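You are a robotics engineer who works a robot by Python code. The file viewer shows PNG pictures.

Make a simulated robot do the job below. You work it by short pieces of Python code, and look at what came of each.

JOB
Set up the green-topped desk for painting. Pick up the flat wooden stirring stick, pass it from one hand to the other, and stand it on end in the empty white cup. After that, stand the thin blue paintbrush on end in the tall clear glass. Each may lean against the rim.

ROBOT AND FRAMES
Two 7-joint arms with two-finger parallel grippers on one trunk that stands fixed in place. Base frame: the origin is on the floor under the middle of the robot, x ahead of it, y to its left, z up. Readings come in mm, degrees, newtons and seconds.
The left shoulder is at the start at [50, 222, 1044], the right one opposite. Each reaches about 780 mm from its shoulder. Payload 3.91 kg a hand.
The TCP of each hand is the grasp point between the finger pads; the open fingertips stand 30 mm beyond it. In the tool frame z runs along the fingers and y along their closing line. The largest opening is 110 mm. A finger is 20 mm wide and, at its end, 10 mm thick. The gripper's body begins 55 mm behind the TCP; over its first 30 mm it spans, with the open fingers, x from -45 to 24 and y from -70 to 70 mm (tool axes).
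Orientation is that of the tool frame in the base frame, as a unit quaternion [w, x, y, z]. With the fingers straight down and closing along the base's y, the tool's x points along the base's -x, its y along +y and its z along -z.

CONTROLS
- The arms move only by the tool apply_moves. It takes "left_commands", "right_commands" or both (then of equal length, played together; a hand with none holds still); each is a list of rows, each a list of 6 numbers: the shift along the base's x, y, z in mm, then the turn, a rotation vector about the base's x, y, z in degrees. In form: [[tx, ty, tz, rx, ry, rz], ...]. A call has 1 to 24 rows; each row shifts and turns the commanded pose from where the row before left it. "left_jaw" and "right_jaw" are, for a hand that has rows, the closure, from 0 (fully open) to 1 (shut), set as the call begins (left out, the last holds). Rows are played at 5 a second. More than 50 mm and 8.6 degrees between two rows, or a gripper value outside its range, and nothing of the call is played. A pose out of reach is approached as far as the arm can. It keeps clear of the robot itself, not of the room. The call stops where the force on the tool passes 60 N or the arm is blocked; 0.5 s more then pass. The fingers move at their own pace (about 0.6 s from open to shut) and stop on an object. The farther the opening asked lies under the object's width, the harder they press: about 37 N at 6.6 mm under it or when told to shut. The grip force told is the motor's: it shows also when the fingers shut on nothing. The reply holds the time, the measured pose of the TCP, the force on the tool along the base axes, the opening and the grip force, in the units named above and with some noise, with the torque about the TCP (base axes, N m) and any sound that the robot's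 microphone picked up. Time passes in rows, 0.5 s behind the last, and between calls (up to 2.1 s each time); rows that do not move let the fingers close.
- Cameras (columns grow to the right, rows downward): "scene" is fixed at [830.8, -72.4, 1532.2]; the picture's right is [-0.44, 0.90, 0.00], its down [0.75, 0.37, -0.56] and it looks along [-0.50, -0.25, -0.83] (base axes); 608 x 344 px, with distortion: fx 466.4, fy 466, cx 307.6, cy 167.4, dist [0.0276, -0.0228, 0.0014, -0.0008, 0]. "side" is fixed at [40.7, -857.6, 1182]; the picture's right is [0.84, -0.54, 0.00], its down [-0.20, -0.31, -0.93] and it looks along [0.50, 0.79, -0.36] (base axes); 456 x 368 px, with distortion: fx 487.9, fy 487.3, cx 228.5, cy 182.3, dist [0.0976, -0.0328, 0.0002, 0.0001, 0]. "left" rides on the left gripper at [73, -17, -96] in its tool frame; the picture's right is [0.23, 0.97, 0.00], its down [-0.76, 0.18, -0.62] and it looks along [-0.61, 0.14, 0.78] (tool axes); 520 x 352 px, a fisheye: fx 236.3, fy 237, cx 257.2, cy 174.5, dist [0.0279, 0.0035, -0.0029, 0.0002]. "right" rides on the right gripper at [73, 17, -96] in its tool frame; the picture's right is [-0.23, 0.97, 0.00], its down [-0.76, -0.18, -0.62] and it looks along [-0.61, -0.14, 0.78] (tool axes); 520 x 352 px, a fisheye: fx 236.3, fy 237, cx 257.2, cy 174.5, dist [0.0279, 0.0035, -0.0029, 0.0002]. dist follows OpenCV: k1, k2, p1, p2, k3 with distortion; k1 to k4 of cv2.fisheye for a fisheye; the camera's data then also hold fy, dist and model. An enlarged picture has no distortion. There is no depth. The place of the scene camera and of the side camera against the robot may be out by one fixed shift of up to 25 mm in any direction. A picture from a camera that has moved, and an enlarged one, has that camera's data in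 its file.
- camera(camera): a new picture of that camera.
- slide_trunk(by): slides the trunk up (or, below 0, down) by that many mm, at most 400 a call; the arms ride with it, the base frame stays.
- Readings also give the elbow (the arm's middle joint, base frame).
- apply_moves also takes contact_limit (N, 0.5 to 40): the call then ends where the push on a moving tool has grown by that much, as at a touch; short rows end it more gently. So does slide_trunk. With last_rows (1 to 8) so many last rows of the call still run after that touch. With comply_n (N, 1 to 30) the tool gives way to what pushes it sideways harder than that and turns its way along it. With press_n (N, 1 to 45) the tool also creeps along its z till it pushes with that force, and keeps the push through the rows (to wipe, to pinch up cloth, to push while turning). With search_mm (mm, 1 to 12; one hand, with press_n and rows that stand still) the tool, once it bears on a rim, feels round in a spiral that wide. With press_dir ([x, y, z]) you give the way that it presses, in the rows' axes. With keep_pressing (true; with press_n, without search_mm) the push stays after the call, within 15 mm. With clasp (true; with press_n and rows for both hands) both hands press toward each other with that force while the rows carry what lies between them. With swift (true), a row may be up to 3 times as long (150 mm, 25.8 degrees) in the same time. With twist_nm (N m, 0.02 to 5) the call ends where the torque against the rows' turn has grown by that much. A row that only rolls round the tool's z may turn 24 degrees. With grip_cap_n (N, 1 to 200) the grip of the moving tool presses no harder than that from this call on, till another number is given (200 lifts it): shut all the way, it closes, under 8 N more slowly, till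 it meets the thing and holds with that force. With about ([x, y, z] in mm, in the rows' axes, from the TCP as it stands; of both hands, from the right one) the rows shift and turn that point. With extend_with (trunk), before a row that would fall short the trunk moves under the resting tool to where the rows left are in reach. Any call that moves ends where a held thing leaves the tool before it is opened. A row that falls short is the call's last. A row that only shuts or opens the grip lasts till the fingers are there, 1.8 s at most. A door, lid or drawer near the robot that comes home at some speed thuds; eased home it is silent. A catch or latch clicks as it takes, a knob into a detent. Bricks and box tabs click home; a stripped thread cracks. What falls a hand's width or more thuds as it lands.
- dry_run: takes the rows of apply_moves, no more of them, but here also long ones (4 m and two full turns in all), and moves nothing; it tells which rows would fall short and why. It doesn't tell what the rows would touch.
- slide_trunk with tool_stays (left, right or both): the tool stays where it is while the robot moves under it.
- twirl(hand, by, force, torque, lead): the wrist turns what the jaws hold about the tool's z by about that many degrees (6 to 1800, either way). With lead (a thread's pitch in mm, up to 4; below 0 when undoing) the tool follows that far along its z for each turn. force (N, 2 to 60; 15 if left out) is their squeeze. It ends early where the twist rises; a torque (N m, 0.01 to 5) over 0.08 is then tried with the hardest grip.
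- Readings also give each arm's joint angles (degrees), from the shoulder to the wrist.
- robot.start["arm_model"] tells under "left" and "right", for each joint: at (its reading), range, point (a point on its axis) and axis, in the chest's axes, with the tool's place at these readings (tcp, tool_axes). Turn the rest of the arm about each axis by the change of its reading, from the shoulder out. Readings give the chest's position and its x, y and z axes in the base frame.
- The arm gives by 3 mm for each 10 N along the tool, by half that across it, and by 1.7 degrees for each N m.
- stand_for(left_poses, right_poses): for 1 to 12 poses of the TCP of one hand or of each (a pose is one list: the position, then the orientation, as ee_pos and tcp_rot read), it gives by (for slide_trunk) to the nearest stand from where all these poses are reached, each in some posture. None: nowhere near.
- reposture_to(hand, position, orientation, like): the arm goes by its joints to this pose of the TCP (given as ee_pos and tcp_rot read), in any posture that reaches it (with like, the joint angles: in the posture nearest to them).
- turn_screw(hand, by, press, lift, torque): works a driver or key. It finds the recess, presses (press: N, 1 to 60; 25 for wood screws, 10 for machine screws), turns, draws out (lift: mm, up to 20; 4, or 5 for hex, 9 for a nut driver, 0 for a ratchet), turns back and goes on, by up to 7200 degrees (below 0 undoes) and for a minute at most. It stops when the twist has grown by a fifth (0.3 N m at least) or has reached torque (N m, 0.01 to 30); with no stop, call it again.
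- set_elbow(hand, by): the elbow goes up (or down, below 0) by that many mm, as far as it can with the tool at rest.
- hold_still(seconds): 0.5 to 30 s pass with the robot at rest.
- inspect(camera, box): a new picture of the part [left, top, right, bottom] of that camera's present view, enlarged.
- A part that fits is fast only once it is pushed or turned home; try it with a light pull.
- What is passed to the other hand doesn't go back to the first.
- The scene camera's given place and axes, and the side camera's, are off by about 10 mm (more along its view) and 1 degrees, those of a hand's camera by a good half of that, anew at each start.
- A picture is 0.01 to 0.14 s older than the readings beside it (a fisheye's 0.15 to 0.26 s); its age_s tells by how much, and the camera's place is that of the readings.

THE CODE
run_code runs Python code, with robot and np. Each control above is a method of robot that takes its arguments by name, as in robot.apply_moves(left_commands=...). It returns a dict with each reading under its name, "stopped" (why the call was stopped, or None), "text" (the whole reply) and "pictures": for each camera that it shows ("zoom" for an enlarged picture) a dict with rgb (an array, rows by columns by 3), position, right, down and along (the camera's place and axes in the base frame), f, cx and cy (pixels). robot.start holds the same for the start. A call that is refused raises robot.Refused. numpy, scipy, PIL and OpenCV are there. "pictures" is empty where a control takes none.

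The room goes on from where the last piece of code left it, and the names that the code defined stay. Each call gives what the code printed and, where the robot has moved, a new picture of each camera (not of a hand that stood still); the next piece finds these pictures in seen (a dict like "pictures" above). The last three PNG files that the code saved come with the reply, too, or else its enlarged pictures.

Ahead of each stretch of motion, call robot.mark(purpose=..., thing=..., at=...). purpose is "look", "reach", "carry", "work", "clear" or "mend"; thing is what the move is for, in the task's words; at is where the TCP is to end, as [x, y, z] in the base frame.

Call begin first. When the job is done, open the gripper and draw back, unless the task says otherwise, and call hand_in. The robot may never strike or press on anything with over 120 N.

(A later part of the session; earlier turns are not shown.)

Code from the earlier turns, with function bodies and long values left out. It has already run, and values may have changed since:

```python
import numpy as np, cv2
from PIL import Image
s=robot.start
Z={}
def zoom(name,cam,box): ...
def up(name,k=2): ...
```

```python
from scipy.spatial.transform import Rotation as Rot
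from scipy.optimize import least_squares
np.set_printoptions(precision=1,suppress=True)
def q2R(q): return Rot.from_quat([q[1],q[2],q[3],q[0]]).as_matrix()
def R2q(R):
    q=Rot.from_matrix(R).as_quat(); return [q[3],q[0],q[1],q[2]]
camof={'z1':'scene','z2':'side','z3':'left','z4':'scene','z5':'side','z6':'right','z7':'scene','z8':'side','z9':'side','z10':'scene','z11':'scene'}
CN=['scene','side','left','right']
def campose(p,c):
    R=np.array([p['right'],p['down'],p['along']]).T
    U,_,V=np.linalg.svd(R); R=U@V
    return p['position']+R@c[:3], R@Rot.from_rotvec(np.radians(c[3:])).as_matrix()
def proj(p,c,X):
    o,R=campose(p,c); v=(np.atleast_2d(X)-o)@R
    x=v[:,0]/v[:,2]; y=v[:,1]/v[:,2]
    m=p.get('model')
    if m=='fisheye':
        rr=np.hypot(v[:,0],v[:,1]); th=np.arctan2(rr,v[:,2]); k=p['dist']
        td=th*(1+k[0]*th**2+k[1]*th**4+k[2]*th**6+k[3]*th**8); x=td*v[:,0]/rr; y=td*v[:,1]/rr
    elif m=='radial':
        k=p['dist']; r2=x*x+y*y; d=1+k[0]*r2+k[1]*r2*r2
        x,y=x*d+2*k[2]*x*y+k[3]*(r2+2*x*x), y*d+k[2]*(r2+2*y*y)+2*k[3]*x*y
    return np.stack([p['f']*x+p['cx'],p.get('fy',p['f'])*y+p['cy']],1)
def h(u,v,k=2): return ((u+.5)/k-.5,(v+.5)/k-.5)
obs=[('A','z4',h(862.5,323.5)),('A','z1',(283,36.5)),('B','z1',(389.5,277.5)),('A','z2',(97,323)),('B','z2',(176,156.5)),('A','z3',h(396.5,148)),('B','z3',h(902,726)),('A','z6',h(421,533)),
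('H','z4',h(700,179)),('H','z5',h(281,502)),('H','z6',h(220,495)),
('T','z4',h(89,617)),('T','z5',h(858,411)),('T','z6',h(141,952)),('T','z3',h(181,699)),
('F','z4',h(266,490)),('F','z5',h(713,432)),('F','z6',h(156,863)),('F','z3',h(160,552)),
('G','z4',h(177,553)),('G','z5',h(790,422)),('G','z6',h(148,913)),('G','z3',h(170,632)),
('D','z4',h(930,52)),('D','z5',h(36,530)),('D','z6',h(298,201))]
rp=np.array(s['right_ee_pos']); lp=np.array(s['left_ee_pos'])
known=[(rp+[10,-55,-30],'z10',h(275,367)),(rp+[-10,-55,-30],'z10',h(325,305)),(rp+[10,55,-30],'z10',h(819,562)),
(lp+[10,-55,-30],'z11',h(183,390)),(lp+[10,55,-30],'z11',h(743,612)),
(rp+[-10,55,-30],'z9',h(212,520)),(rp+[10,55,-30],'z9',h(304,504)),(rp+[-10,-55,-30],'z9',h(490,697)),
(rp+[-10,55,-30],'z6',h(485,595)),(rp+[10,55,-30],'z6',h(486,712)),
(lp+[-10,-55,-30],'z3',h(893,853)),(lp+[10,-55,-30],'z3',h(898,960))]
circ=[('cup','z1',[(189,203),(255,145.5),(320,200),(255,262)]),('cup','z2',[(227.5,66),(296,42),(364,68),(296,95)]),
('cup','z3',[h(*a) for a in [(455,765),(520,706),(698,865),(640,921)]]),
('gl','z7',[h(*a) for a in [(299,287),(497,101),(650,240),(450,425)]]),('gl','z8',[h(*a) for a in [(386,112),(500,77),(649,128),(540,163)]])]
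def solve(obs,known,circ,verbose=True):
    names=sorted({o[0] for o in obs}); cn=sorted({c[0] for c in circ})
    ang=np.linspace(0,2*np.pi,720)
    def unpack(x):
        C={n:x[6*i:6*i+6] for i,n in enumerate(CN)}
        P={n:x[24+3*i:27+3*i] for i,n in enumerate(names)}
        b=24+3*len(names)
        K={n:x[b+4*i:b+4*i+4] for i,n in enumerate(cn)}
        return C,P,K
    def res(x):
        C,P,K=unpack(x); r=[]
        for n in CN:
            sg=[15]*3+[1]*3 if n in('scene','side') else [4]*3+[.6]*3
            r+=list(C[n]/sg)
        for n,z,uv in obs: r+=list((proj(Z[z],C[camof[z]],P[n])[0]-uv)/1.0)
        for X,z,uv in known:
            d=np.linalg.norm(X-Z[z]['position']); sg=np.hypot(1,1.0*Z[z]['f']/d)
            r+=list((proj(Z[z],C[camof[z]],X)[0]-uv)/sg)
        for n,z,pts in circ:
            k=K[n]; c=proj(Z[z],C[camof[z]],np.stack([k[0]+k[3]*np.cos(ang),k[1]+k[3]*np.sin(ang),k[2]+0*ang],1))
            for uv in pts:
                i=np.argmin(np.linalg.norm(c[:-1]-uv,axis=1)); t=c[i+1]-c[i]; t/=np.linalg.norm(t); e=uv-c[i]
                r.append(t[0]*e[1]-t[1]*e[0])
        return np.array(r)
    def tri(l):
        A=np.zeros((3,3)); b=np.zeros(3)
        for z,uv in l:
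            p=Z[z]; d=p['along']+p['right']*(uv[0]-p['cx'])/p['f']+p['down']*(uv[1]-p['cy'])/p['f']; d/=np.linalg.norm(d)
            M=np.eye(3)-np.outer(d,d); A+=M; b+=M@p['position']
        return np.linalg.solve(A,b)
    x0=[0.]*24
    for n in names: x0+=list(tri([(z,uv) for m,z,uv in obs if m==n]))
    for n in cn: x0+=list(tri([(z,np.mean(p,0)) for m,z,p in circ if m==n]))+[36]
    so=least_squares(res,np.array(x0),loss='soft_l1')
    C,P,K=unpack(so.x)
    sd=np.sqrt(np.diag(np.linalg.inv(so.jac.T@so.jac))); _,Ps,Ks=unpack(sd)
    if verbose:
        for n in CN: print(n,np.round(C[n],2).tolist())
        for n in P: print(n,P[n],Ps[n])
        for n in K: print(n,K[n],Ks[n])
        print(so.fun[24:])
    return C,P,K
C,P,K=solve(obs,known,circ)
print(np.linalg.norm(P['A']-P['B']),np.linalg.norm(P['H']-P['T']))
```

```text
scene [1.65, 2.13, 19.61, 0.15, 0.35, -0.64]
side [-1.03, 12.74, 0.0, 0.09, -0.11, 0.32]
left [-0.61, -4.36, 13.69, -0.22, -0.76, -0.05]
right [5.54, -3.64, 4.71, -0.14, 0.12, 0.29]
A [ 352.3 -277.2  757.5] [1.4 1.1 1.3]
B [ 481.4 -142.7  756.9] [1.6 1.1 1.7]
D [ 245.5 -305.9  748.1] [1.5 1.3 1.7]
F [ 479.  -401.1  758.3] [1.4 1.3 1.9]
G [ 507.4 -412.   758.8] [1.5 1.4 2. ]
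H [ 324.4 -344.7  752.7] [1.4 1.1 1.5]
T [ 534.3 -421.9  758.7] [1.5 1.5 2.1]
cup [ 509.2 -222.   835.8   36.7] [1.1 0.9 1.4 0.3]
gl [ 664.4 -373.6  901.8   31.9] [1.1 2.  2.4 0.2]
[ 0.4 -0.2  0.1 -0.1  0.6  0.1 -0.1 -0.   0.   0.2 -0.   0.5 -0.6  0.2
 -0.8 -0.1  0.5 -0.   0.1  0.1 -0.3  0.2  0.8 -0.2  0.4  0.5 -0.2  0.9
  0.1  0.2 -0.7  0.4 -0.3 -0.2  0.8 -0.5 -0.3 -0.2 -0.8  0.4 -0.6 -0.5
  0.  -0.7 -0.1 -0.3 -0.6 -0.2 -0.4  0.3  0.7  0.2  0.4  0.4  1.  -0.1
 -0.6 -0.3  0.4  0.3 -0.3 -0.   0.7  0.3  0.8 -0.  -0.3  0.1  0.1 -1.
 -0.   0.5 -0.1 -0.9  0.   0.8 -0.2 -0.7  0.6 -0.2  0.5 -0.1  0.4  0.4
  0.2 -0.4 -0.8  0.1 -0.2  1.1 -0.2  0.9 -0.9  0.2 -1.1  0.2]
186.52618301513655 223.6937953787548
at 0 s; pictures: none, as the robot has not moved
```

```python
zoom('z12','right',[110,125,210,225]); up('z12'); camof['z12']='right'
zoom('z13','left',[310,125,410,225]); up('z13'); camof['z13']='left'
def Rz(a): return Rot.from_euler('z',a,degrees=True).as_matrix()
def Rx(a): return Rot.from_euler('x',a,degrees=True).as_matrix()
def Ry(a): return Rot.from_euler('y',a,degrees=True).as_matrix()
R0=q2R([0,0,1,0])
def delta(p0,Ra,p1,Rb): return list(np.array(p1,float)-p0)+list(np.degrees(Rot.from_matrix(Rb@Ra.T).as_rotvec()))
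def chain(ps): return [[float(v) for v in delta(*ps[i],*ps[i+1])] for i in range(len(ps)-1)]
A=lambda *a: np.array(a,float)
Rr=[(rp,R0),(A(383,-245,860),Rz(46)@R0),(A(383,-245,782),Rz(46)@R0),(A(383,-245,840),Rz(46)@R0),(A(420,-212,904),Rx(45)@Rz(90)@R0),(A(420,-212,904),Rx(45)@Rz(90)@R0),(A(420,-262,954),Rx(45)@Rz(90)@R0),
 (A(475,-400,880),Rz(-20)@R0),(A(475,-400,782),Rz(-20)@R0),(A(475,-400,900),Rz(-20)@R0),(A(540,-380,1090),Rz(-5)@Ry(-90)@R0),(A(640,-373,1090),Rz(-5)@Ry(-90)@R0),(A(640,-373,930),Rz(-5)@Ry(-90)@R0)]
Ll=[(lp,R0)]*4+[(A(420,-55,1025),Rx(-45)@R0),(A(420,-105,975),Rx(-45)@R0),(A(420,-105,975),Rx(-45)@R0),(A(509,-180,1020),Rx(-14)@R0),(A(509,-172,922),Rx(-14)@R0),(A(509,-150,1010),Rx(-14)@R0)]+[(A(430,0,1020),Rx(-14)@R0)]*3
print(robot.dry_run(right_commands=chain(Rr),left_commands=chain(Ll))['text'])
```

```text
z12 {'position': array([ 208.2, -354.7, 1098.2]), 'right': array([ 0.2,  1. , -0. ]), 'down': array([ 0.8, -0.2,  0.6]), 'along': array([ 0.6, -0.1, -0.8]), 'f': 1004.7, 'cx': 723.0, 'cy': 257.2, 'age_s': 0.17, 'rgb': (520, 520, 3)}
z13 {'position': array([ 355.2,  -25.9, 1114.9]), 'right': array([-0.2,  1. ,  0. ]), 'down': array([0.8, 0.2, 0.6]), 'along': array([ 0.6,  0.1, -0.8]), 'f': 983.6, 'cx': -223.6, 'cy': 257.4, 'age_s': 0.214, 'rgb': (520, 520, 3)}
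left hand would fall short: row 7, 8 (row 7: joint 2 at its end (1 is at the shoulder); short by 14.0 mm and 3.0 degrees; another posture of the arm reaches the last pose; with extend_with the robot looks for a place from which the rows are in reach)
at 0 s; pictures: scene, side, z12.png, z13.png
```

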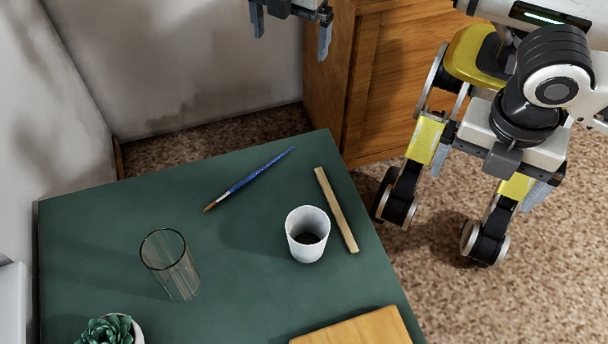

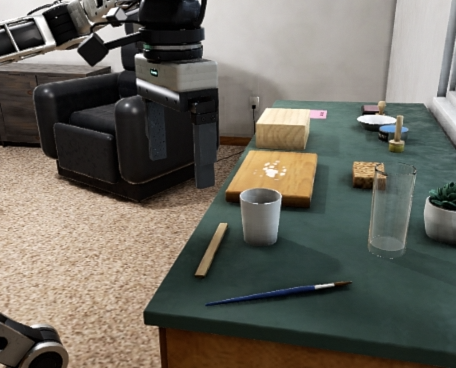

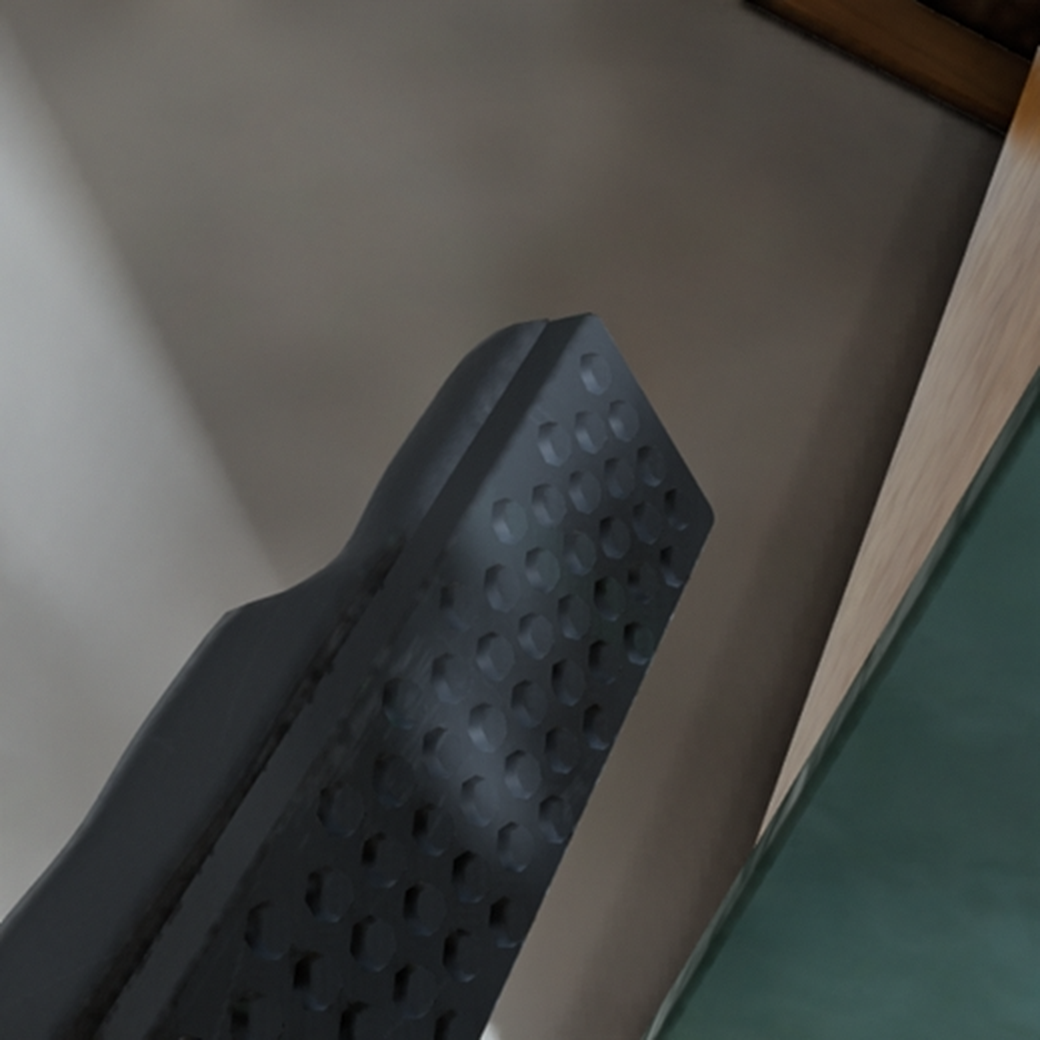

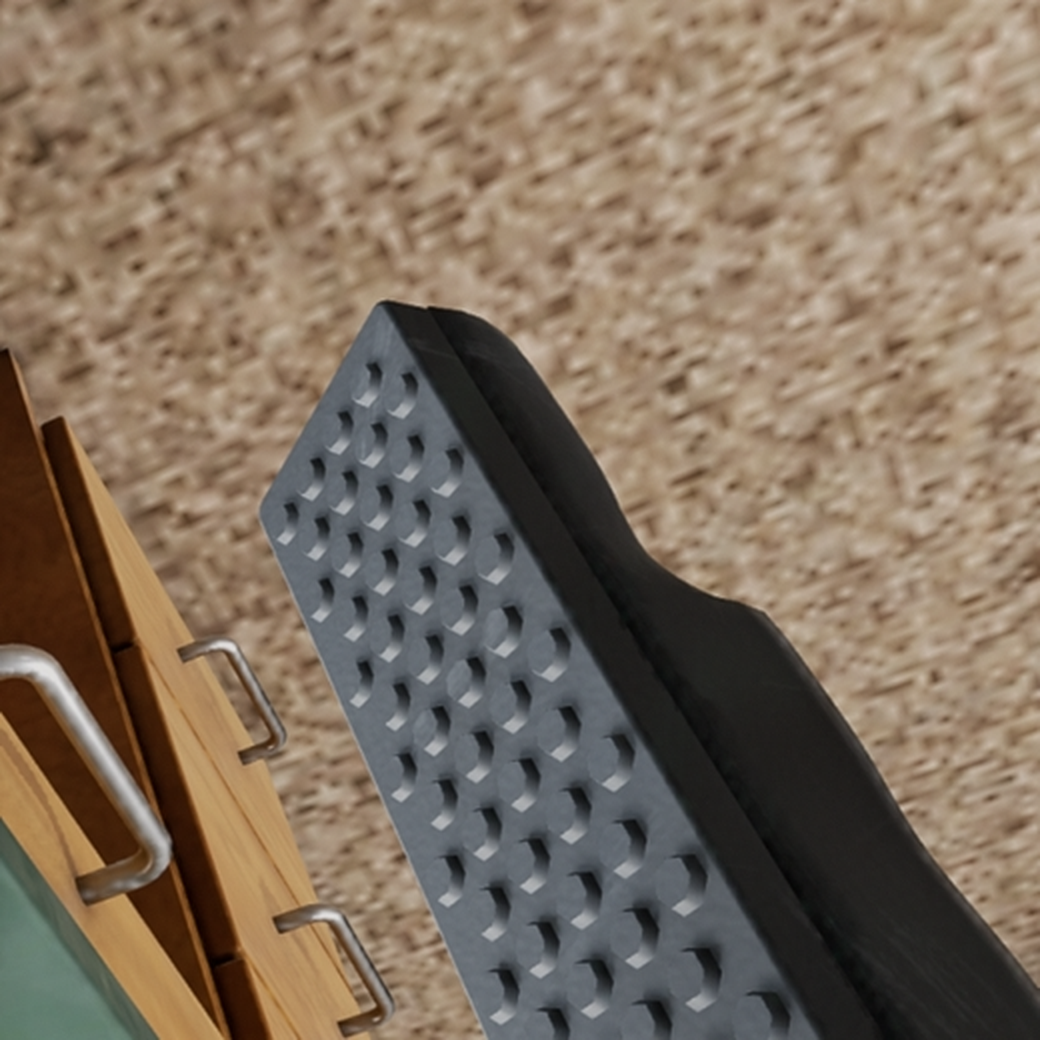

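```python
known+=[(rp+[-10,-55,-30],'z12',h(593,311)),(rp+[10,-55,-30],'z12',h(717,517)),(lp+[-10,55,-30],'z13',h(381,298)),(lp+[10,55,-30],'z13',h(258,512))]
C,P,K=solve(obs,known,circ)
yaw=46.2
def Rright(phi): return Rz(yaw)@Ry(-phi)@R0
def Rleft(phi,al=45): return Rz(yaw)@Ry(90-phi)@Rz(-90)@Ry(-al)@R0
def sdir(phi): return Rz(yaw)@A(np.cos(np.radians(phi)),0,np.sin(np.radians(phi)))
v=Rz(yaw-90)@A(1,0,0); u=Rz(yaw)@A(1,0,0)
phi=65; Ah=A(430,-190,858)
pr=Ah+42*sdir(phi)-27*Rright(phi)[:,2]
pl=Ah+161*sdir(phi)-12*Rleft(phi)[:,2]
pc=A(516,-215,755)+161*sdir(76)-12*Rleft(76)[:,2]
pc0=A(509,-222,850)+161*sdir(76)-12*Rleft(76)[:,2]
print(pr,pl,pc0,pc)
Rr=[(rp,R0),(A(383,-245,860),Rz(46)@R0),(A(383,-245,782),Rz(46)@R0),(A(383,-245,830),Rz(46)@R0),(pr,Rright(phi)),(pr,Rright(phi)),(pr-60*Rright(phi)[:,2],Rright(phi)),
 (A(475,-400,880),Rz(-20)@R0),(A(475,-400,782),Rz(-20)@R0),(A(475,-400,900),Rz(-20)@R0),(A(540,-380,1090),Rz(-5)@Ry(-90)@R0),(A(640,-373,1090),Rz(-5)@Ry(-90)@R0),(A(640,-373,930),Rz(-5)@Ry(-90)@R0)]
Ll=[(lp,R0)]*4+[(pl-60*v,Rleft(phi)),(pl,Rleft(phi)),(pl,Rleft(phi)),(pc0,Rleft(76)),(pc,Rleft(76)),(pc-70*Rleft(76)[:,2],Rleft(76))]+[(A(430,0,1020),Rleft(76))]*3
print(robot.dry_run(right_commands=chain(Rr),left_commands=chain(Ll))['text'])
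```

```text
scene [0.63, 2.06, 19.27, 0.14, 0.42, -0.65]
side [-0.97, 12.97, -0.47, 0.11, -0.11, 0.38]
left [-0.44, -4.32, 12.86, -0.28, -0.7, -0.01]
right [5.35, -3.94, 4.55, -0.15, 0.15, 0.37]
A [ 352.1 -277.   757.4] [1.4 1.  1.3]
B [ 481.4 -142.4  756.8] [1.5 1.  1.7]
D [ 245.3 -305.6  747.9] [1.5 1.2 1.6]
F [ 478.9 -401.1  758. ] [1.4 1.3 1.8]
G [ 507.4 -412.   758.5] [1.5 1.3 1.9]
H [ 324.3 -344.5  752.6] [1.4 1.1 1.5]
T [ 534.2 -421.9  758.4] [1.5 1.4 2. ]
cup [ 509.3 -221.9  835.8   36.7] [1.1 0.9 1.4 0.2]
gl [ 664.5 -373.8  901.5   31.9] [1.1 1.8 2.3 0.2]
[ 0.4 -0.3  0.1 -0.2  0.6  0.1 -0.2 -0.   0.   0.2 -0.1  0.7 -0.8  0.2
 -0.8 -0.1  0.5 -0.   0.1  0.1 -0.3  0.3  0.7 -0.2  0.4  0.4 -0.2  0.9
  0.1  0.1 -0.7  0.4 -0.3 -0.2  0.8 -0.5 -0.3 -0.2 -0.9  0.5 -0.6 -0.6
  0.1 -0.6 -0.1 -0.3 -0.6 -0.2 -0.4  0.3  0.6  0.2  0.4  0.3  1.  -0.1
 -0.6 -0.3  0.4  0.3 -0.5 -0.1  0.7  0.4  0.9  0.  -0.2  0.1  0.1 -0.7
  0.   0.8 -0.  -0.8  0.   0.7 -0.2 -0.5  0.1  0.2  0.3 -0.4 -0.2  0.4
 -0.2 -0.7  0.6 -0.2  0.5 -0.1  0.3  0.4  0.2 -0.3 -0.8  0.2 -0.2  1.1
 -0.2  0.9 -0.9  0.2 -1.1  0.2]
[ 425.3 -194.9  907.5] [ 473.5 -132.4 1011.6] [ 531.3 -186.5 1014.5] [ 538.3 -179.5  919.5]
every row is in reach
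at 0 s; pictures: scene, side
```

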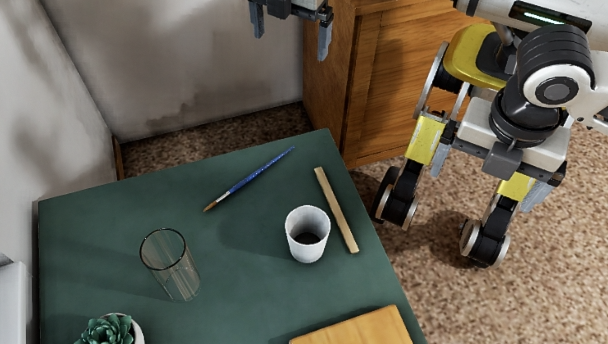

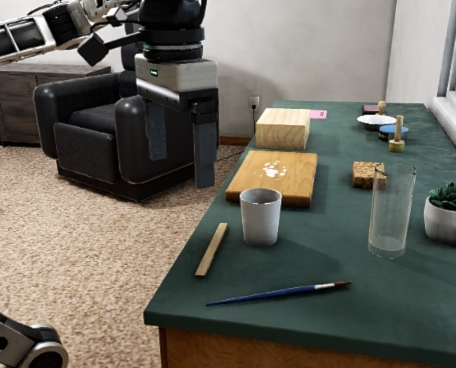

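```python
from scipy.interpolate import PchipInterpolator
last=dict(s)
def pose(hd): return np.array(last[hd+'_ee_pos'],float), q2R(last[hd+'_tcp_rot'])
def curve(wps,ts=None):
    ps=np.array([w[0] for w in wps],float); Ra=wps[0][1]
    rv=np.array([Rot.from_matrix(w[1]@Ra.T).as_rotvec() for w in wps])
    if ts is None:
        d=[max(np.linalg.norm(ps[i+1]-ps[i])/40,np.degrees(Rot.from_matrix(wps[i+1][1]@wps[i][1].T).magnitude())/7.5,1e-3) for i in range(len(wps)-1)]
        ts=np.r_[0,np.cumsum(d)]/np.sum(d)
    f=PchipInterpolator(ts,np.c_[ps,rv])
    return lambda t:(f(t)[:3],Rot.from_rotvec(f(t)[3:]).as_matrix()@Ra)
def prof(n,a=2.5,b=3.0):
    k=np.arange(n)+.5; w=np.minimum(1,np.minimum((k+.25)/a,(n-k+.1)/b)); return np.r_[0,np.cumsum(w)]/w.sum()
def rows(hd,wps,n=None,ts=None,vmax=42,wmax=8.2):
    c=curve([pose(hd)]+list(wps),ts)
    for m in ([n] if n else range(1,25)):
        r=chain([c(t) for t in prof(m)]); a=np.array(r)
        if n or (np.linalg.norm(a[:,:3],axis=1).max()<=vmax and np.linalg.norm(a[:,3:],axis=1).max()<=wmax): return r
    raise ValueError('too long')
def go(**k):
    r=robot.apply_moves(**k); last.update(r); print(r['text']); return r
jaw=lambda w: 1-w/110
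g=P['A']+42*u
tgt=A(g[0],g[1],822)
robot.mark(purpose='reach',thing='flat wooden stirring stick',at=[float(g[0]),float(g[1]),782.])
rw=rows('right',[(A(g[0]-8,g[1]-10,875),Rz(yaw-4)@R0),(tgt,Rz(yaw)@R0)]); print(len(rw),tgt)
go(right_commands=rw,right_jaw=jaw(44))
```

```text
11 [ 381.2 -246.7  822. ]
time: 2.7
left_ee_pos: [427.6, -10.6, 1018.4]
left_tcp_rot: [0.0, 0.0, 1.0, 0.0]
left_wrist_force: [-0.7, 0.5, 0.6]
left_moment: [0.01, 0.02, -0.03]
left_gripper_width: 110.0
left_grip_force: 0.0
left_joint angles: [100.4, 8.0, -72.1, 80.3, -82.5, 110.6, -104.7]
left_elbow: [342.8, 248.7, 1105.0]
right_ee_pos: [382.5, -247.1, 823.5]
right_tcp_rot: [0.001, -0.392, 0.92, -0.001]
right_wrist_force: [0.1, 0.6, 0.1]
right_moment: [-0.04, -0.01, 0.01]
right_gripper_width: 44.0
right_grip_force: 0.0
right_joint angles: [-48.2, 135.2, 30.0, 118.4, 105.7, -54.0, 7.0]
right_elbow: [225.5, -426.8, 1175.9]
right joints allow a turn about the tool's z of: [170.0, -180.0]
trunk travel left (down, up): [-286.0, 197.0]
chest position: [-0.6, -0.6, 1044.1]
chest axes: [[1.0, 0.0, 0.0], [0.0, 1.0, -0.0001], [0.0, 0.0001, 1.0]]
at 3 s; pictures: scene, right, side
```

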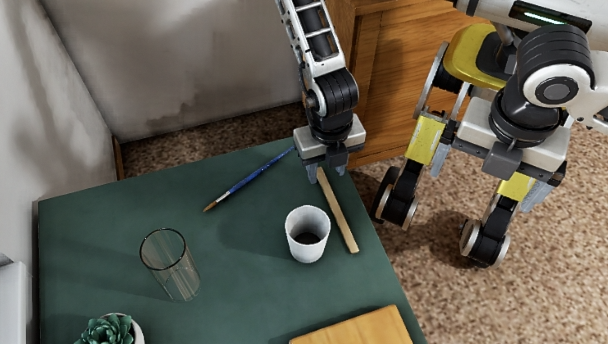

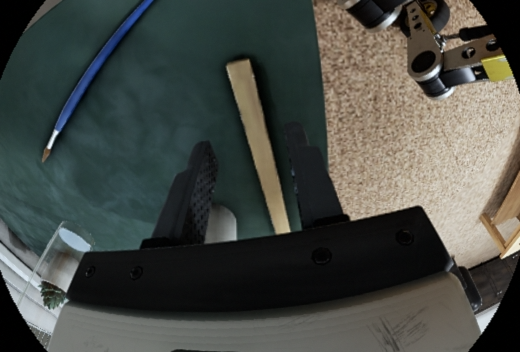

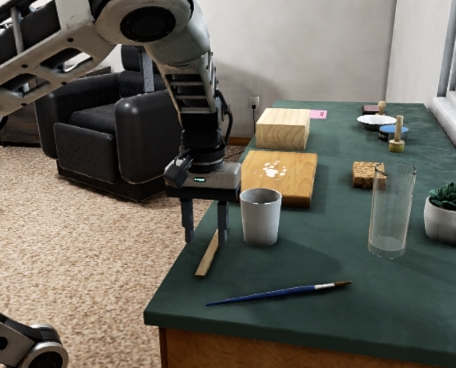

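```python
from PIL import ImageDraw
def zz(name,cam,box,pts=(),k=2):
    r=robot.inspect(camera=cam,box=box); p=r['pictures']['zoom']; Z[name]=p; camof[name]=cam
    show(name,pts,k)
def show(name,pts=(),k=2):
    p=Z[name]; im=Image.fromarray(p['rgb']).resize((p['rgb'].shape[1]*k,p['rgb'].shape[0]*k),Image.LANCZOS); d=ImageDraw.Draw(im)
    if len(pts):
        for x,y in (proj(p,C[camof[name]],np.array(pts))+.5)*k-.5: d.ellipse([x-1.5,y-1.5,x+1.5,y+1.5],fill=(255,0,0))
    im.save(name+'.png')
def tips(hd):
    p,R=pose(hd); w=last[hd+'_gripper_width']/2
    return [p+R@A(a,b,30) for a in(10,-10) for b in(w,-w)]
pts=tips('right')+[P['A'],P['B'],P['H'],P['F'],P['G'],P['T'],P['A']+60*u,P['A']+120*u]
zz('a1','right',[170,40,340,240],pts); zz('a2','side',[165,205,255,285],pts); zz('a3','scene',[270,140,380,202],pts)
```

```text
at 3 s; pictures: a1.png, a2.png, a3.png
```

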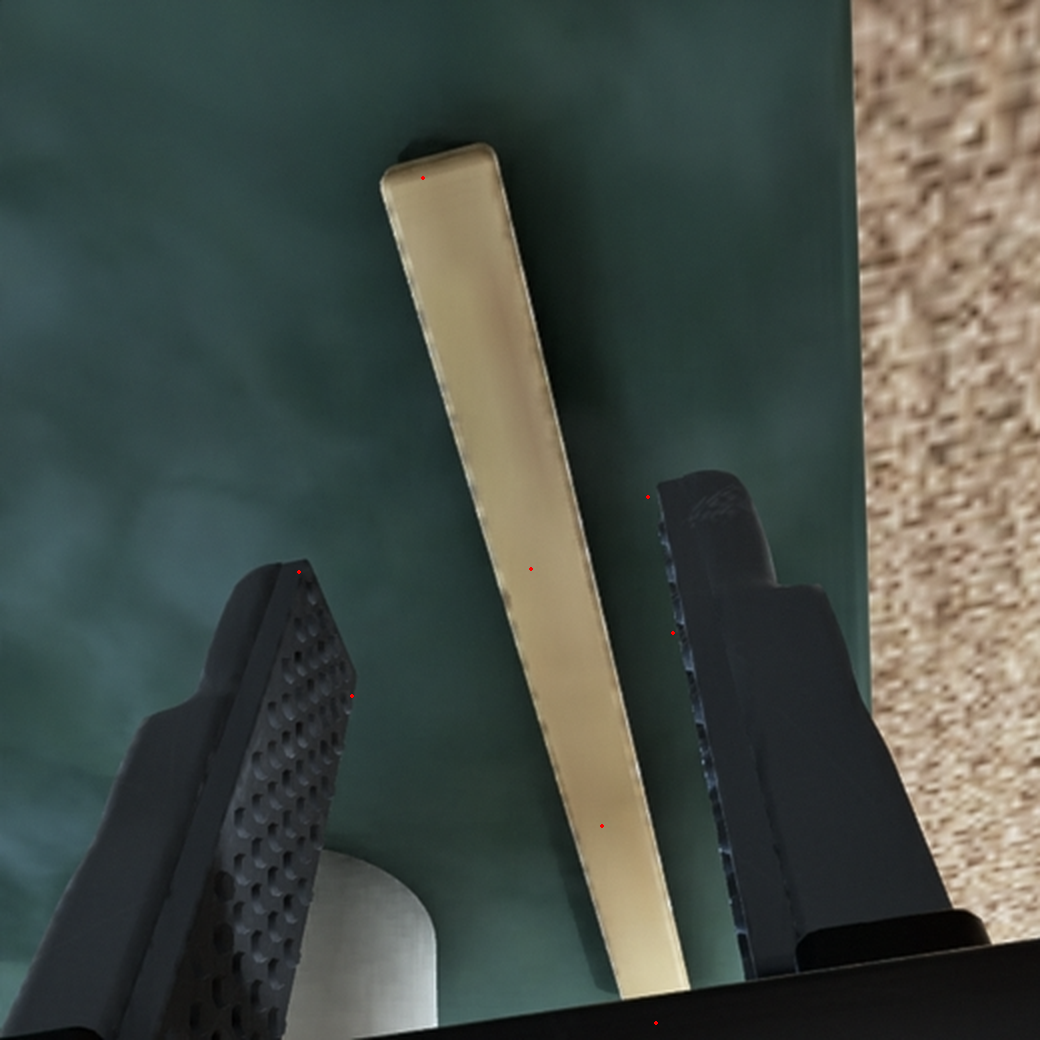

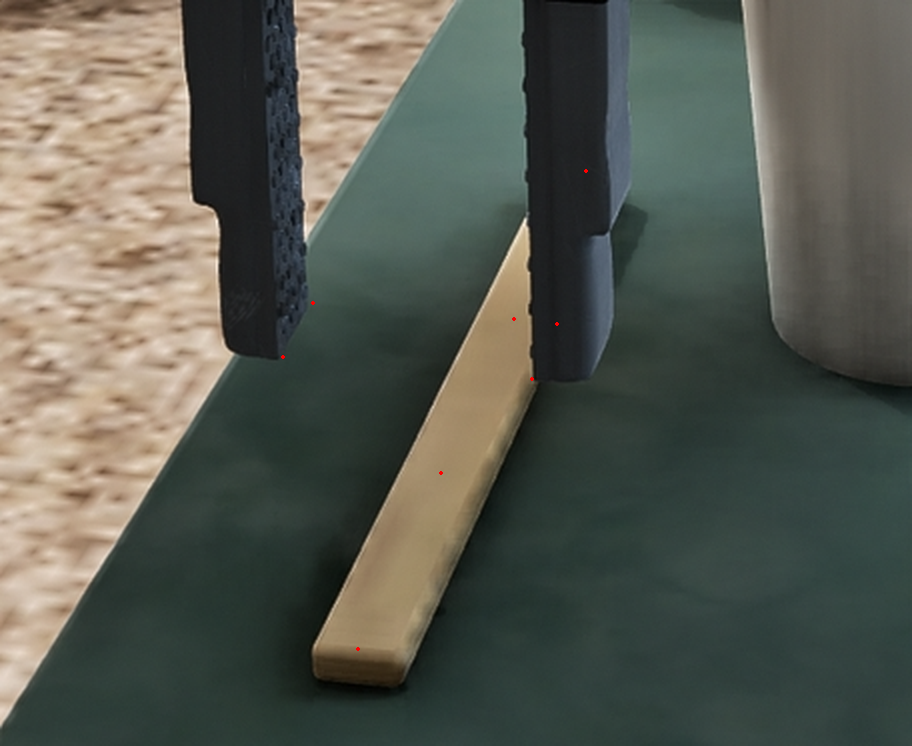

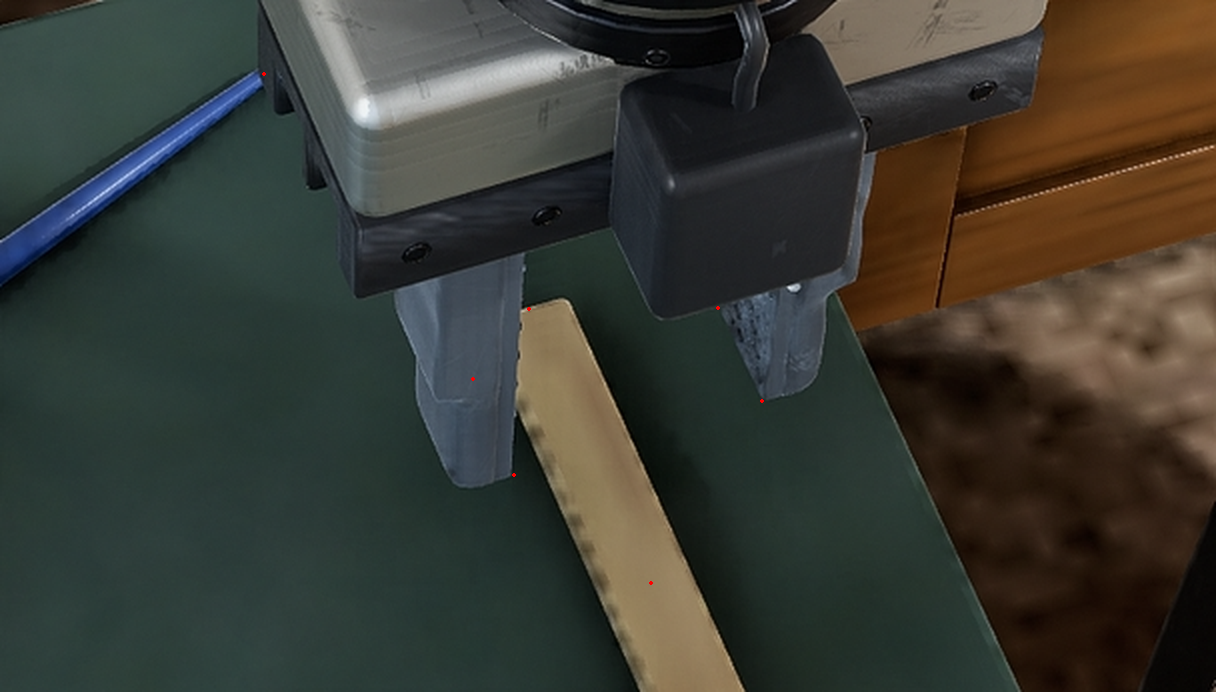

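```python
Z0=np.zeros(6)
def cam_in_tool(hd):
    o,R=campose(s['pictures'][hd],Z0); Rt=q2R(s[hd+'_tcp_rot']); return Rt.T@(o-s[hd+'_ee_pos']),Rt.T@R
def tcp_from(p,hd):
    o,R=campose(p,Z0); t,Rc=cam_in_tool(hd); Rt=R@Rc.T; return o-Rt@t,Rt
print(cam_in_tool('right')[0],cam_in_tool('left')[0])
print(tcp_from(Z['a1'],'right')[0],tcp_from(seen['right'],'right')[0],tcp_from(last['pictures']['right'],'right')[0] if 'right' in last['pictures'] else None,pose('right')[0])
p,R=pose('right'); print(R.T@(Z['a1']['position']-p))
r=robot.camera(camera='right'); print(r['text'])
```

```text
[ 72.2  15.5 -96.1] [ 72.4 -15.3 -96.5]
[ 381.3 -246.8  820.7] [ 381.3 -246.8  820.7] None [ 382.5 -247.1  823.5]
[ 72.8  16.4 -93.4]
taken
at 3 s; pictures: none, as the robot has not moved
```

```python
def fk(hd,rd=None):
    rd=rd or last; m=s['arm_model'][hd]; q=np.array(rd[hd+'_joint angles'])-m['at']
    p=np.array(m['tcp']); R=np.array(m['tool_axes']).T
    for i in range(6,-1,-1):
        ax=np.array(m['axis'][i]); Q=Rot.from_rotvec(ax/np.linalg.norm(ax)*np.radians(q[i])).as_matrix(); p=Q@(p-m['point'][i])+m['point'][i]; R=Q@R
    Cx=np.array(rd['chest axes']).T
    return Cx@p+rd['chest position'],Cx@R
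print(fk('right')[0],fk('right',s)[0],fk('left')[0],fk('left',s)[0])
pn,Rn=tcp_from(Z['a1'],'right')
for pp in (pn,pose('right')[0]):
    T=lambda a,b: pp+Rn@A(a,b,30)
    Tn=lambda a,b: pn+Rn@A(a,b,30)
    k2=known+[(T(10,22),'a2',h(279,359)),(T(10,-22),'a2',h(533,380)),(T(-10,-22),'a3',h(513,476)),(T(-10,22),'a3',h(765,400)),
      (Tn(10,22),'a1',h(657,482)),(Tn(10,-22),'a1',h(306,559)),(Tn(-10,-22),'a1',h(358,678))]
    o2=obs+[('A','a1',h(440,168)),('A','a2',h(360,651))]
    C2,P2,K2=solve(o2,k2,circ)
    if pp is pn: keep=(C2,P2,K2,o2,k2)
```

```text
[ 381.7 -247.9  822.3] [ 279.8 -372.2 1002.3] [ 428.   -10.7 1017.4] [ 427.9  -10.7 1017.8]
scene [-4.59, 3.52, 18.19, 0.22, 0.83, -0.8]
side [0.77, 11.91, -3.81, -0.1, -0.27, 0.89]
left [-1.05, -4.01, 12.9, -0.07, -0.47, 0.28]
right [5.17, -2.6, 4.6, 0.45, 0.14, 0.33]
A [ 350.3 -276.3  755.1] [0.5 0.5 0.8]
B [ 480.2 -141.5  754.2] [0.8 0.7 1.1]
D [ 243.  -304.8  746.4] [0.7 0.9 1.3]
F [ 477.4 -401.1  754.5] [0.8 0.8 1.2]
G [ 506.  -412.1  754.8] [0.9 0.9 1.2]
H [ 322.3 -344.   750.4] [0.7 0.7 1.1]
T [ 533.  -422.2  754.5] [0.9 1.  1.3]
cup [ 508.5 -221.8  833.1   36.9] [0.6 0.7 0.8 0.2]
gl [ 664.4 -375.1  897.6   32. ] [1.  1.5 1.3 0.2]
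[ 0.6 -0.2  0.2 -0.1  0.6  0.1 -0.   0.4  0.3  0.1  0.2  0.5 -0.5 -0.1
 -0.7 -0.2  0.5 -0.2  0.3  0.2 -0.1  0.2  0.7 -0.1  0.2  0.4 -0.5  1.
  0.   0.2 -0.7  0.5 -0.5 -0.1  0.6 -0.6 -0.4 -0.1 -0.7  0.6 -0.9 -0.6
 -0.1 -0.7 -0.2 -0.2 -0.5 -0.5 -0.   0.6  1.2  0.2 -0.7  0.1 -0.7 -0.3
  0.6  0.   1.2 -0.4 -0.4 -0.3  0.5  0.1 -1.  -0.3  1.   0.3  1.  -0.2
 -0.2 -0.4  0.2 -0.6  0.2  0.9 -0.2 -0.4 -0.1  1.2  0.1 -0.4  0.3  0.4
  0.2 -0.5 -0.3  0.4  1.1  0.5 -0.   0.5  0.1  0.1 -0.9  0.7 -0.1 -0.2
  0.8 -0.6  0.7  0.2 -0.1 -0.5  0.7 -0.2  0.5 -0.4  0.4  0.3  0.1 -0.5
 -1.   0.2 -0.1  1.4 -0.2  1.  -1.  -0.1 -1.2 -0. ]
scene [-1.84, 5.38, 20.07, 0.39, 0.65, -0.83]
side [0.52, 13.04, -0.83, 0.07, -0.27, 0.75]
left [-0.93, -3.74, 12.8, -0.01, -0.51, 0.14]
right [4.59, -2.96, 4.93, 0.25, 0.31, 0.26]
A [ 350.6 -276.4  756.8] [0.5 0.5 0.8]
B [ 480.  -141.8  756.2] [0.8 0.8 1.1]
D [ 243.8 -305.2  748.2] [0.8 1.  1.2]
F [ 477.5 -400.5  756.5] [0.8 0.9 1.2]
G [ 506.1 -411.4  756.9] [0.9 0.9 1.3]
H [ 322.8 -344.   752.2] [0.8 0.7 1.1]
T [ 532.9 -421.3  756.6] [0.9 1.  1.3]
cup [ 508.4 -221.5  834.7   36.8] [0.6 0.7 0.9 0.2]
gl [ 664.1 -373.6  899.1   31.9] [1.  1.5 1.4 0.2]
[ 0.7 -0.2  0.3 -0.1  0.8  0.1 -0.3  0.5  0.1  0.2  0.   0.4 -0.8  0.2
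 -0.5 -0.2  0.5 -0.2  0.3  0.2 -0.1  0.2  0.9 -0.2  0.4  0.3 -0.5  1.
  0.1  0.2 -0.6  0.5 -0.3 -0.2  0.6 -0.5 -0.3 -0.2 -0.7  0.5 -0.7 -0.7
 -0.2 -0.6 -0.1 -0.3 -0.7 -0.4 -0.1  0.5  1.3  0.1 -1.4  0.4 -1.1 -0.1
  0.4  0.1  1.1 -0.2 -0.5 -0.2  0.5  0.2 -0.5  0.   0.8  0.6  1.   0.1
 -0.2 -0.1  0.6 -0.7  0.5  0.8 -0.  -0.7 -0.   0.9  0.1 -0.7  0.3  0.1
  0.2 -0.5 -0.3  0.4  1.9 -0.7  1.  -0.6 -0.6  0.1 -1.3  0.7  0.2 -0.4
  0.8 -0.8  0.8 -0.  -0.1 -0.6  0.5 -0.1  0.5 -0.1  0.3  0.3  0.2 -0.3
 -0.9  0.1 -0.2  1.4 -0.2  1.1 -1.1  0.1 -1.   0.2]
at 3 s; pictures: none, as the robot has not moved
```

```python
C,P,K,obs,known=keep
d=A(-1.3,0.9,-41.7)
w=np.array([5,5,5,5,5,5,5,4,2.7]); w/=w.sum()
r=go(right_commands=[list(d*k)+[0,0,0] for k in w],contact_limit=4)
print(r['stopped'],tcp_from(r['pictures']['right'],'right')[0] if 'right' in r['pictures'] else None)
if r['stopped'] is None and abs(r['right_wrist_force'][2])<4:
    r=go(right_commands=[[0]*6],right_jaw=1.0,grip_cap_n=25)
zz('a1','right',[170,40,340,240]); zz('a2','side',[165,215,255,295],tips('right'))
```

```text
time: 4.9
left_ee_pos: [427.7, -10.6, 1018.4]
left_tcp_rot: [0.0, 0.0, 1.0, 0.0]
left_wrist_force: [-0.3, 0.1, 0.2]
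left_moment: [0.0, 0.03, 0.02]
left_gripper_width: 110.0
left_grip_force: 0.1
left_joint angles: [100.4, 8.0, -72.1, 80.3, -82.5, 110.6, -104.7]
left_elbow: [342.8, 248.7, 1105.0]
right_ee_pos: [379.8, -247.3, 780.1]
right_tcp_rot: [0.001, -0.392, 0.92, -0.001]
right_wrist_force: [-0.2, -0.1, -0.7]
right_moment: [0.01, 0.0, -0.01]
right_gripper_width: 44.0
right_grip_force: 0.0
right_joint angles: [-54.5, 137.2, 28.2, 117.5, 100.2, -48.1, 10.5]
right_elbow: [242.1, -417.6, 1161.4]
right joints allow a turn about the tool's z of: [160.0, -180.0]
trunk travel left (down, up): [-286.0, 197.0]
chest position: [-0.6, -0.6, 1044.1]
chest axes: [[1.0, 0.0, -0.0001], [0.0, 1.0, 0.0], [0.0001, 0.0, 1.0]]
None None
time: 6.5
left_ee_pos: [427.6, -10.6, 1018.4]
left_tcp_rot: [0.0, 0.0, 1.0, 0.0]
left_wrist_force: [-0.3, 1.1, -0.2]
left_mean force: [-0.12, -0.01, 0.14]
left_moment: [0.01, 0.01, 0.01]
left_gripper_width: 110.0
left_grip_force: 0.1
left_joint angles: [100.4, 8.0, -72.1, 80.3, -82.5, 110.6, -104.7]
left_elbow: [342.8, 248.7, 1105.0]
right_ee_pos: [379.9, -247.2, 780.1]
right_tcp_rot: [0.001, -0.392, 0.92, -0.001]
right_wrist_force: [0.3, -0.2, 0.4]
right_mean force: [0.08, -0.12, 0.16]
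right_moment: [-0.02, -0.01, -0.01]
right_gripper_width: 0.0
right_grip_force: 0.1
right_joint angles: [-54.5, 137.2, 28.2, 117.5, 100.2, -48.1, 10.5]
right_elbow: [242.1, -417.6, 1161.4]
right joints allow a turn about the tool's z of: [160.0, -180.0]
trunk travel left (down, up): [-286.0, 197.0]
chest position: [-0.6, -0.6, 1044.1]
chest axes: [[1.0, 0.0, 0.0], [0.0, 1.0, 0.0], [0.0, 0.0, 1.0]]
at 6 s; pictures: scene, right, side, a1.png, a2.png
```

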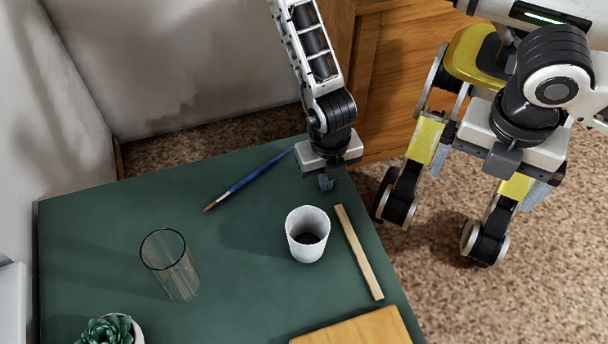

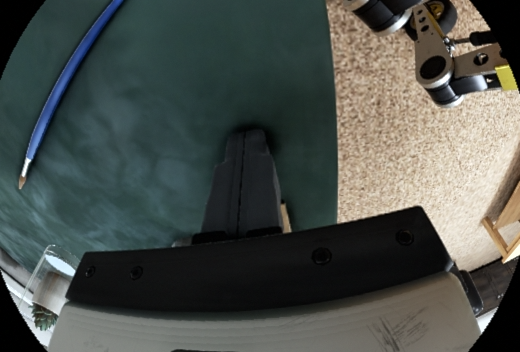

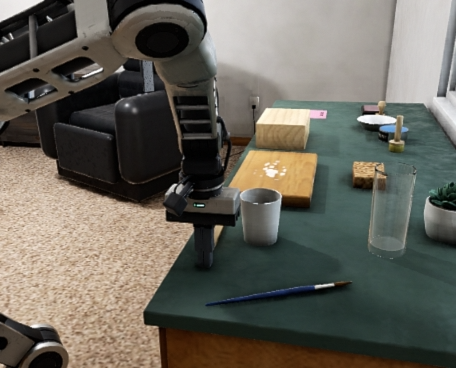

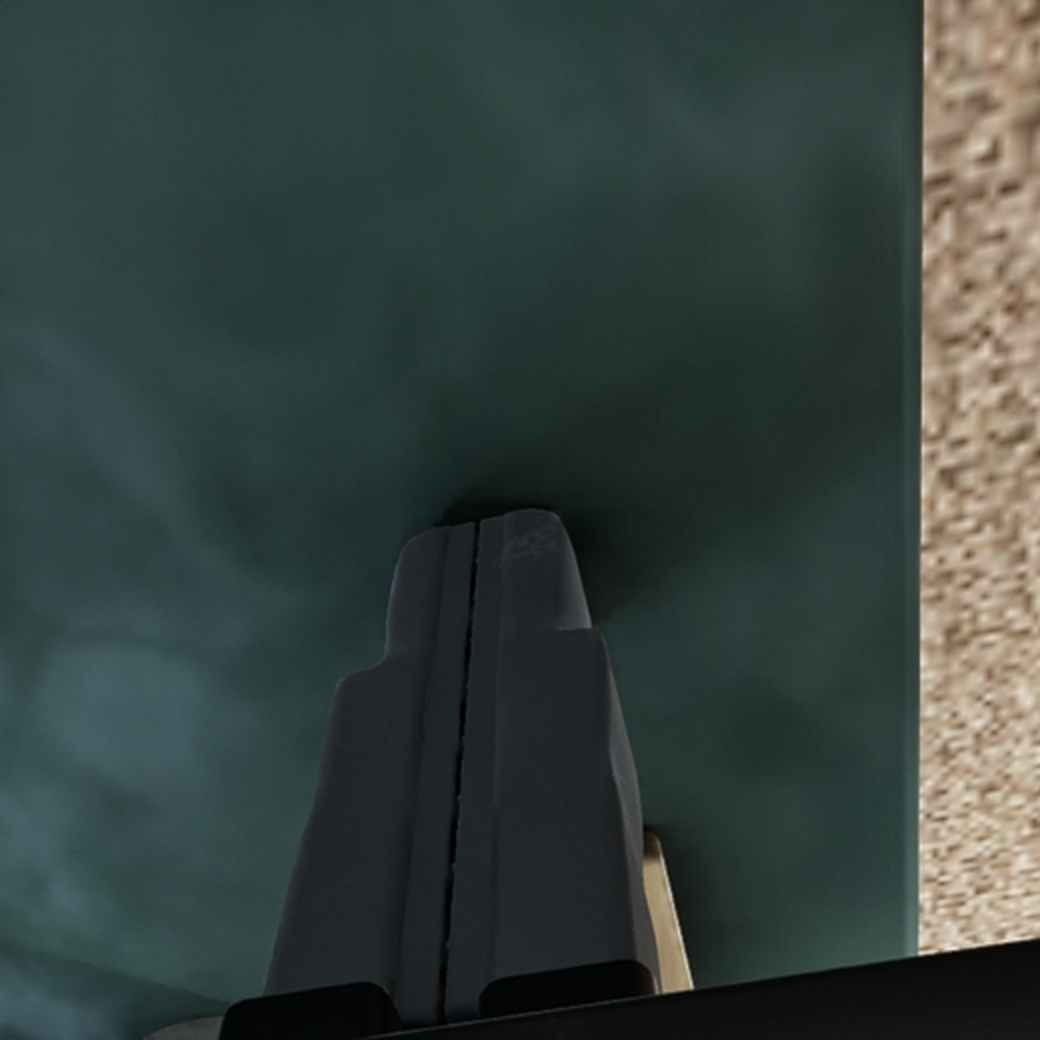

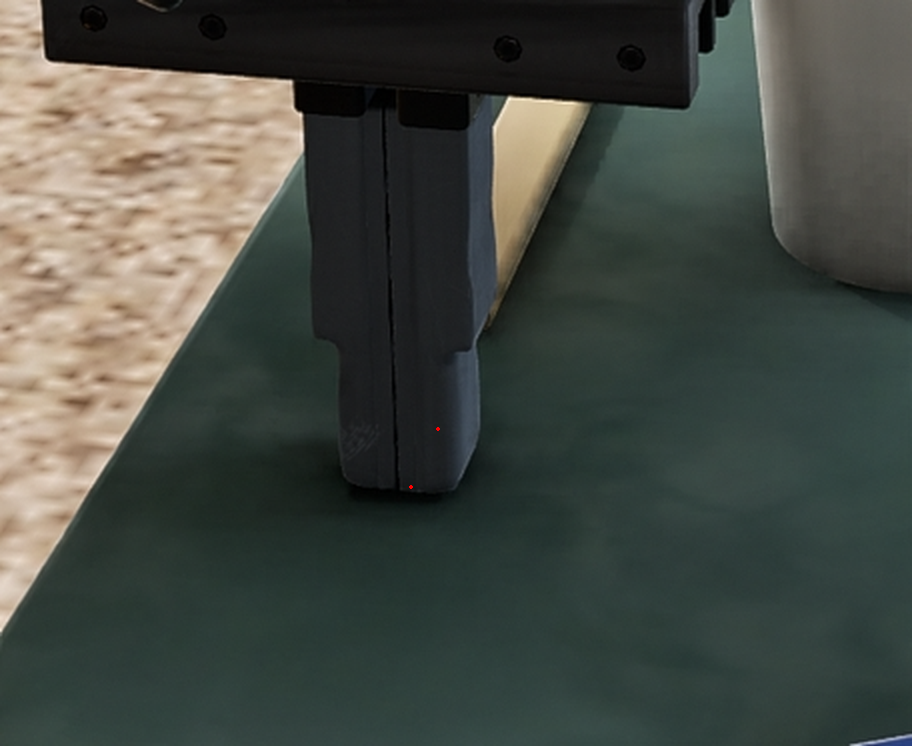

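```python
print(tcp_from(Z['a1'],'right')[0], fk('right')[0])
Z['b0']=Z['a2']; camof['b0']='side'; pb0=pose('right')
zz('b1','scene',[270,170,420,310],tips('right')+[P['A'],P['B']]); zz('b2','left',[70,0,230,160],tips('right')+[P['A'],P['B']]); zz('b3','side',[170,170,290,280],[P['A'],P['B']])
```

```text
[ 379.5 -247.3  780. ] [ 378.6 -248.1  780.7]
at 6 s; pictures: b1.png, b2.png, b3.png
```

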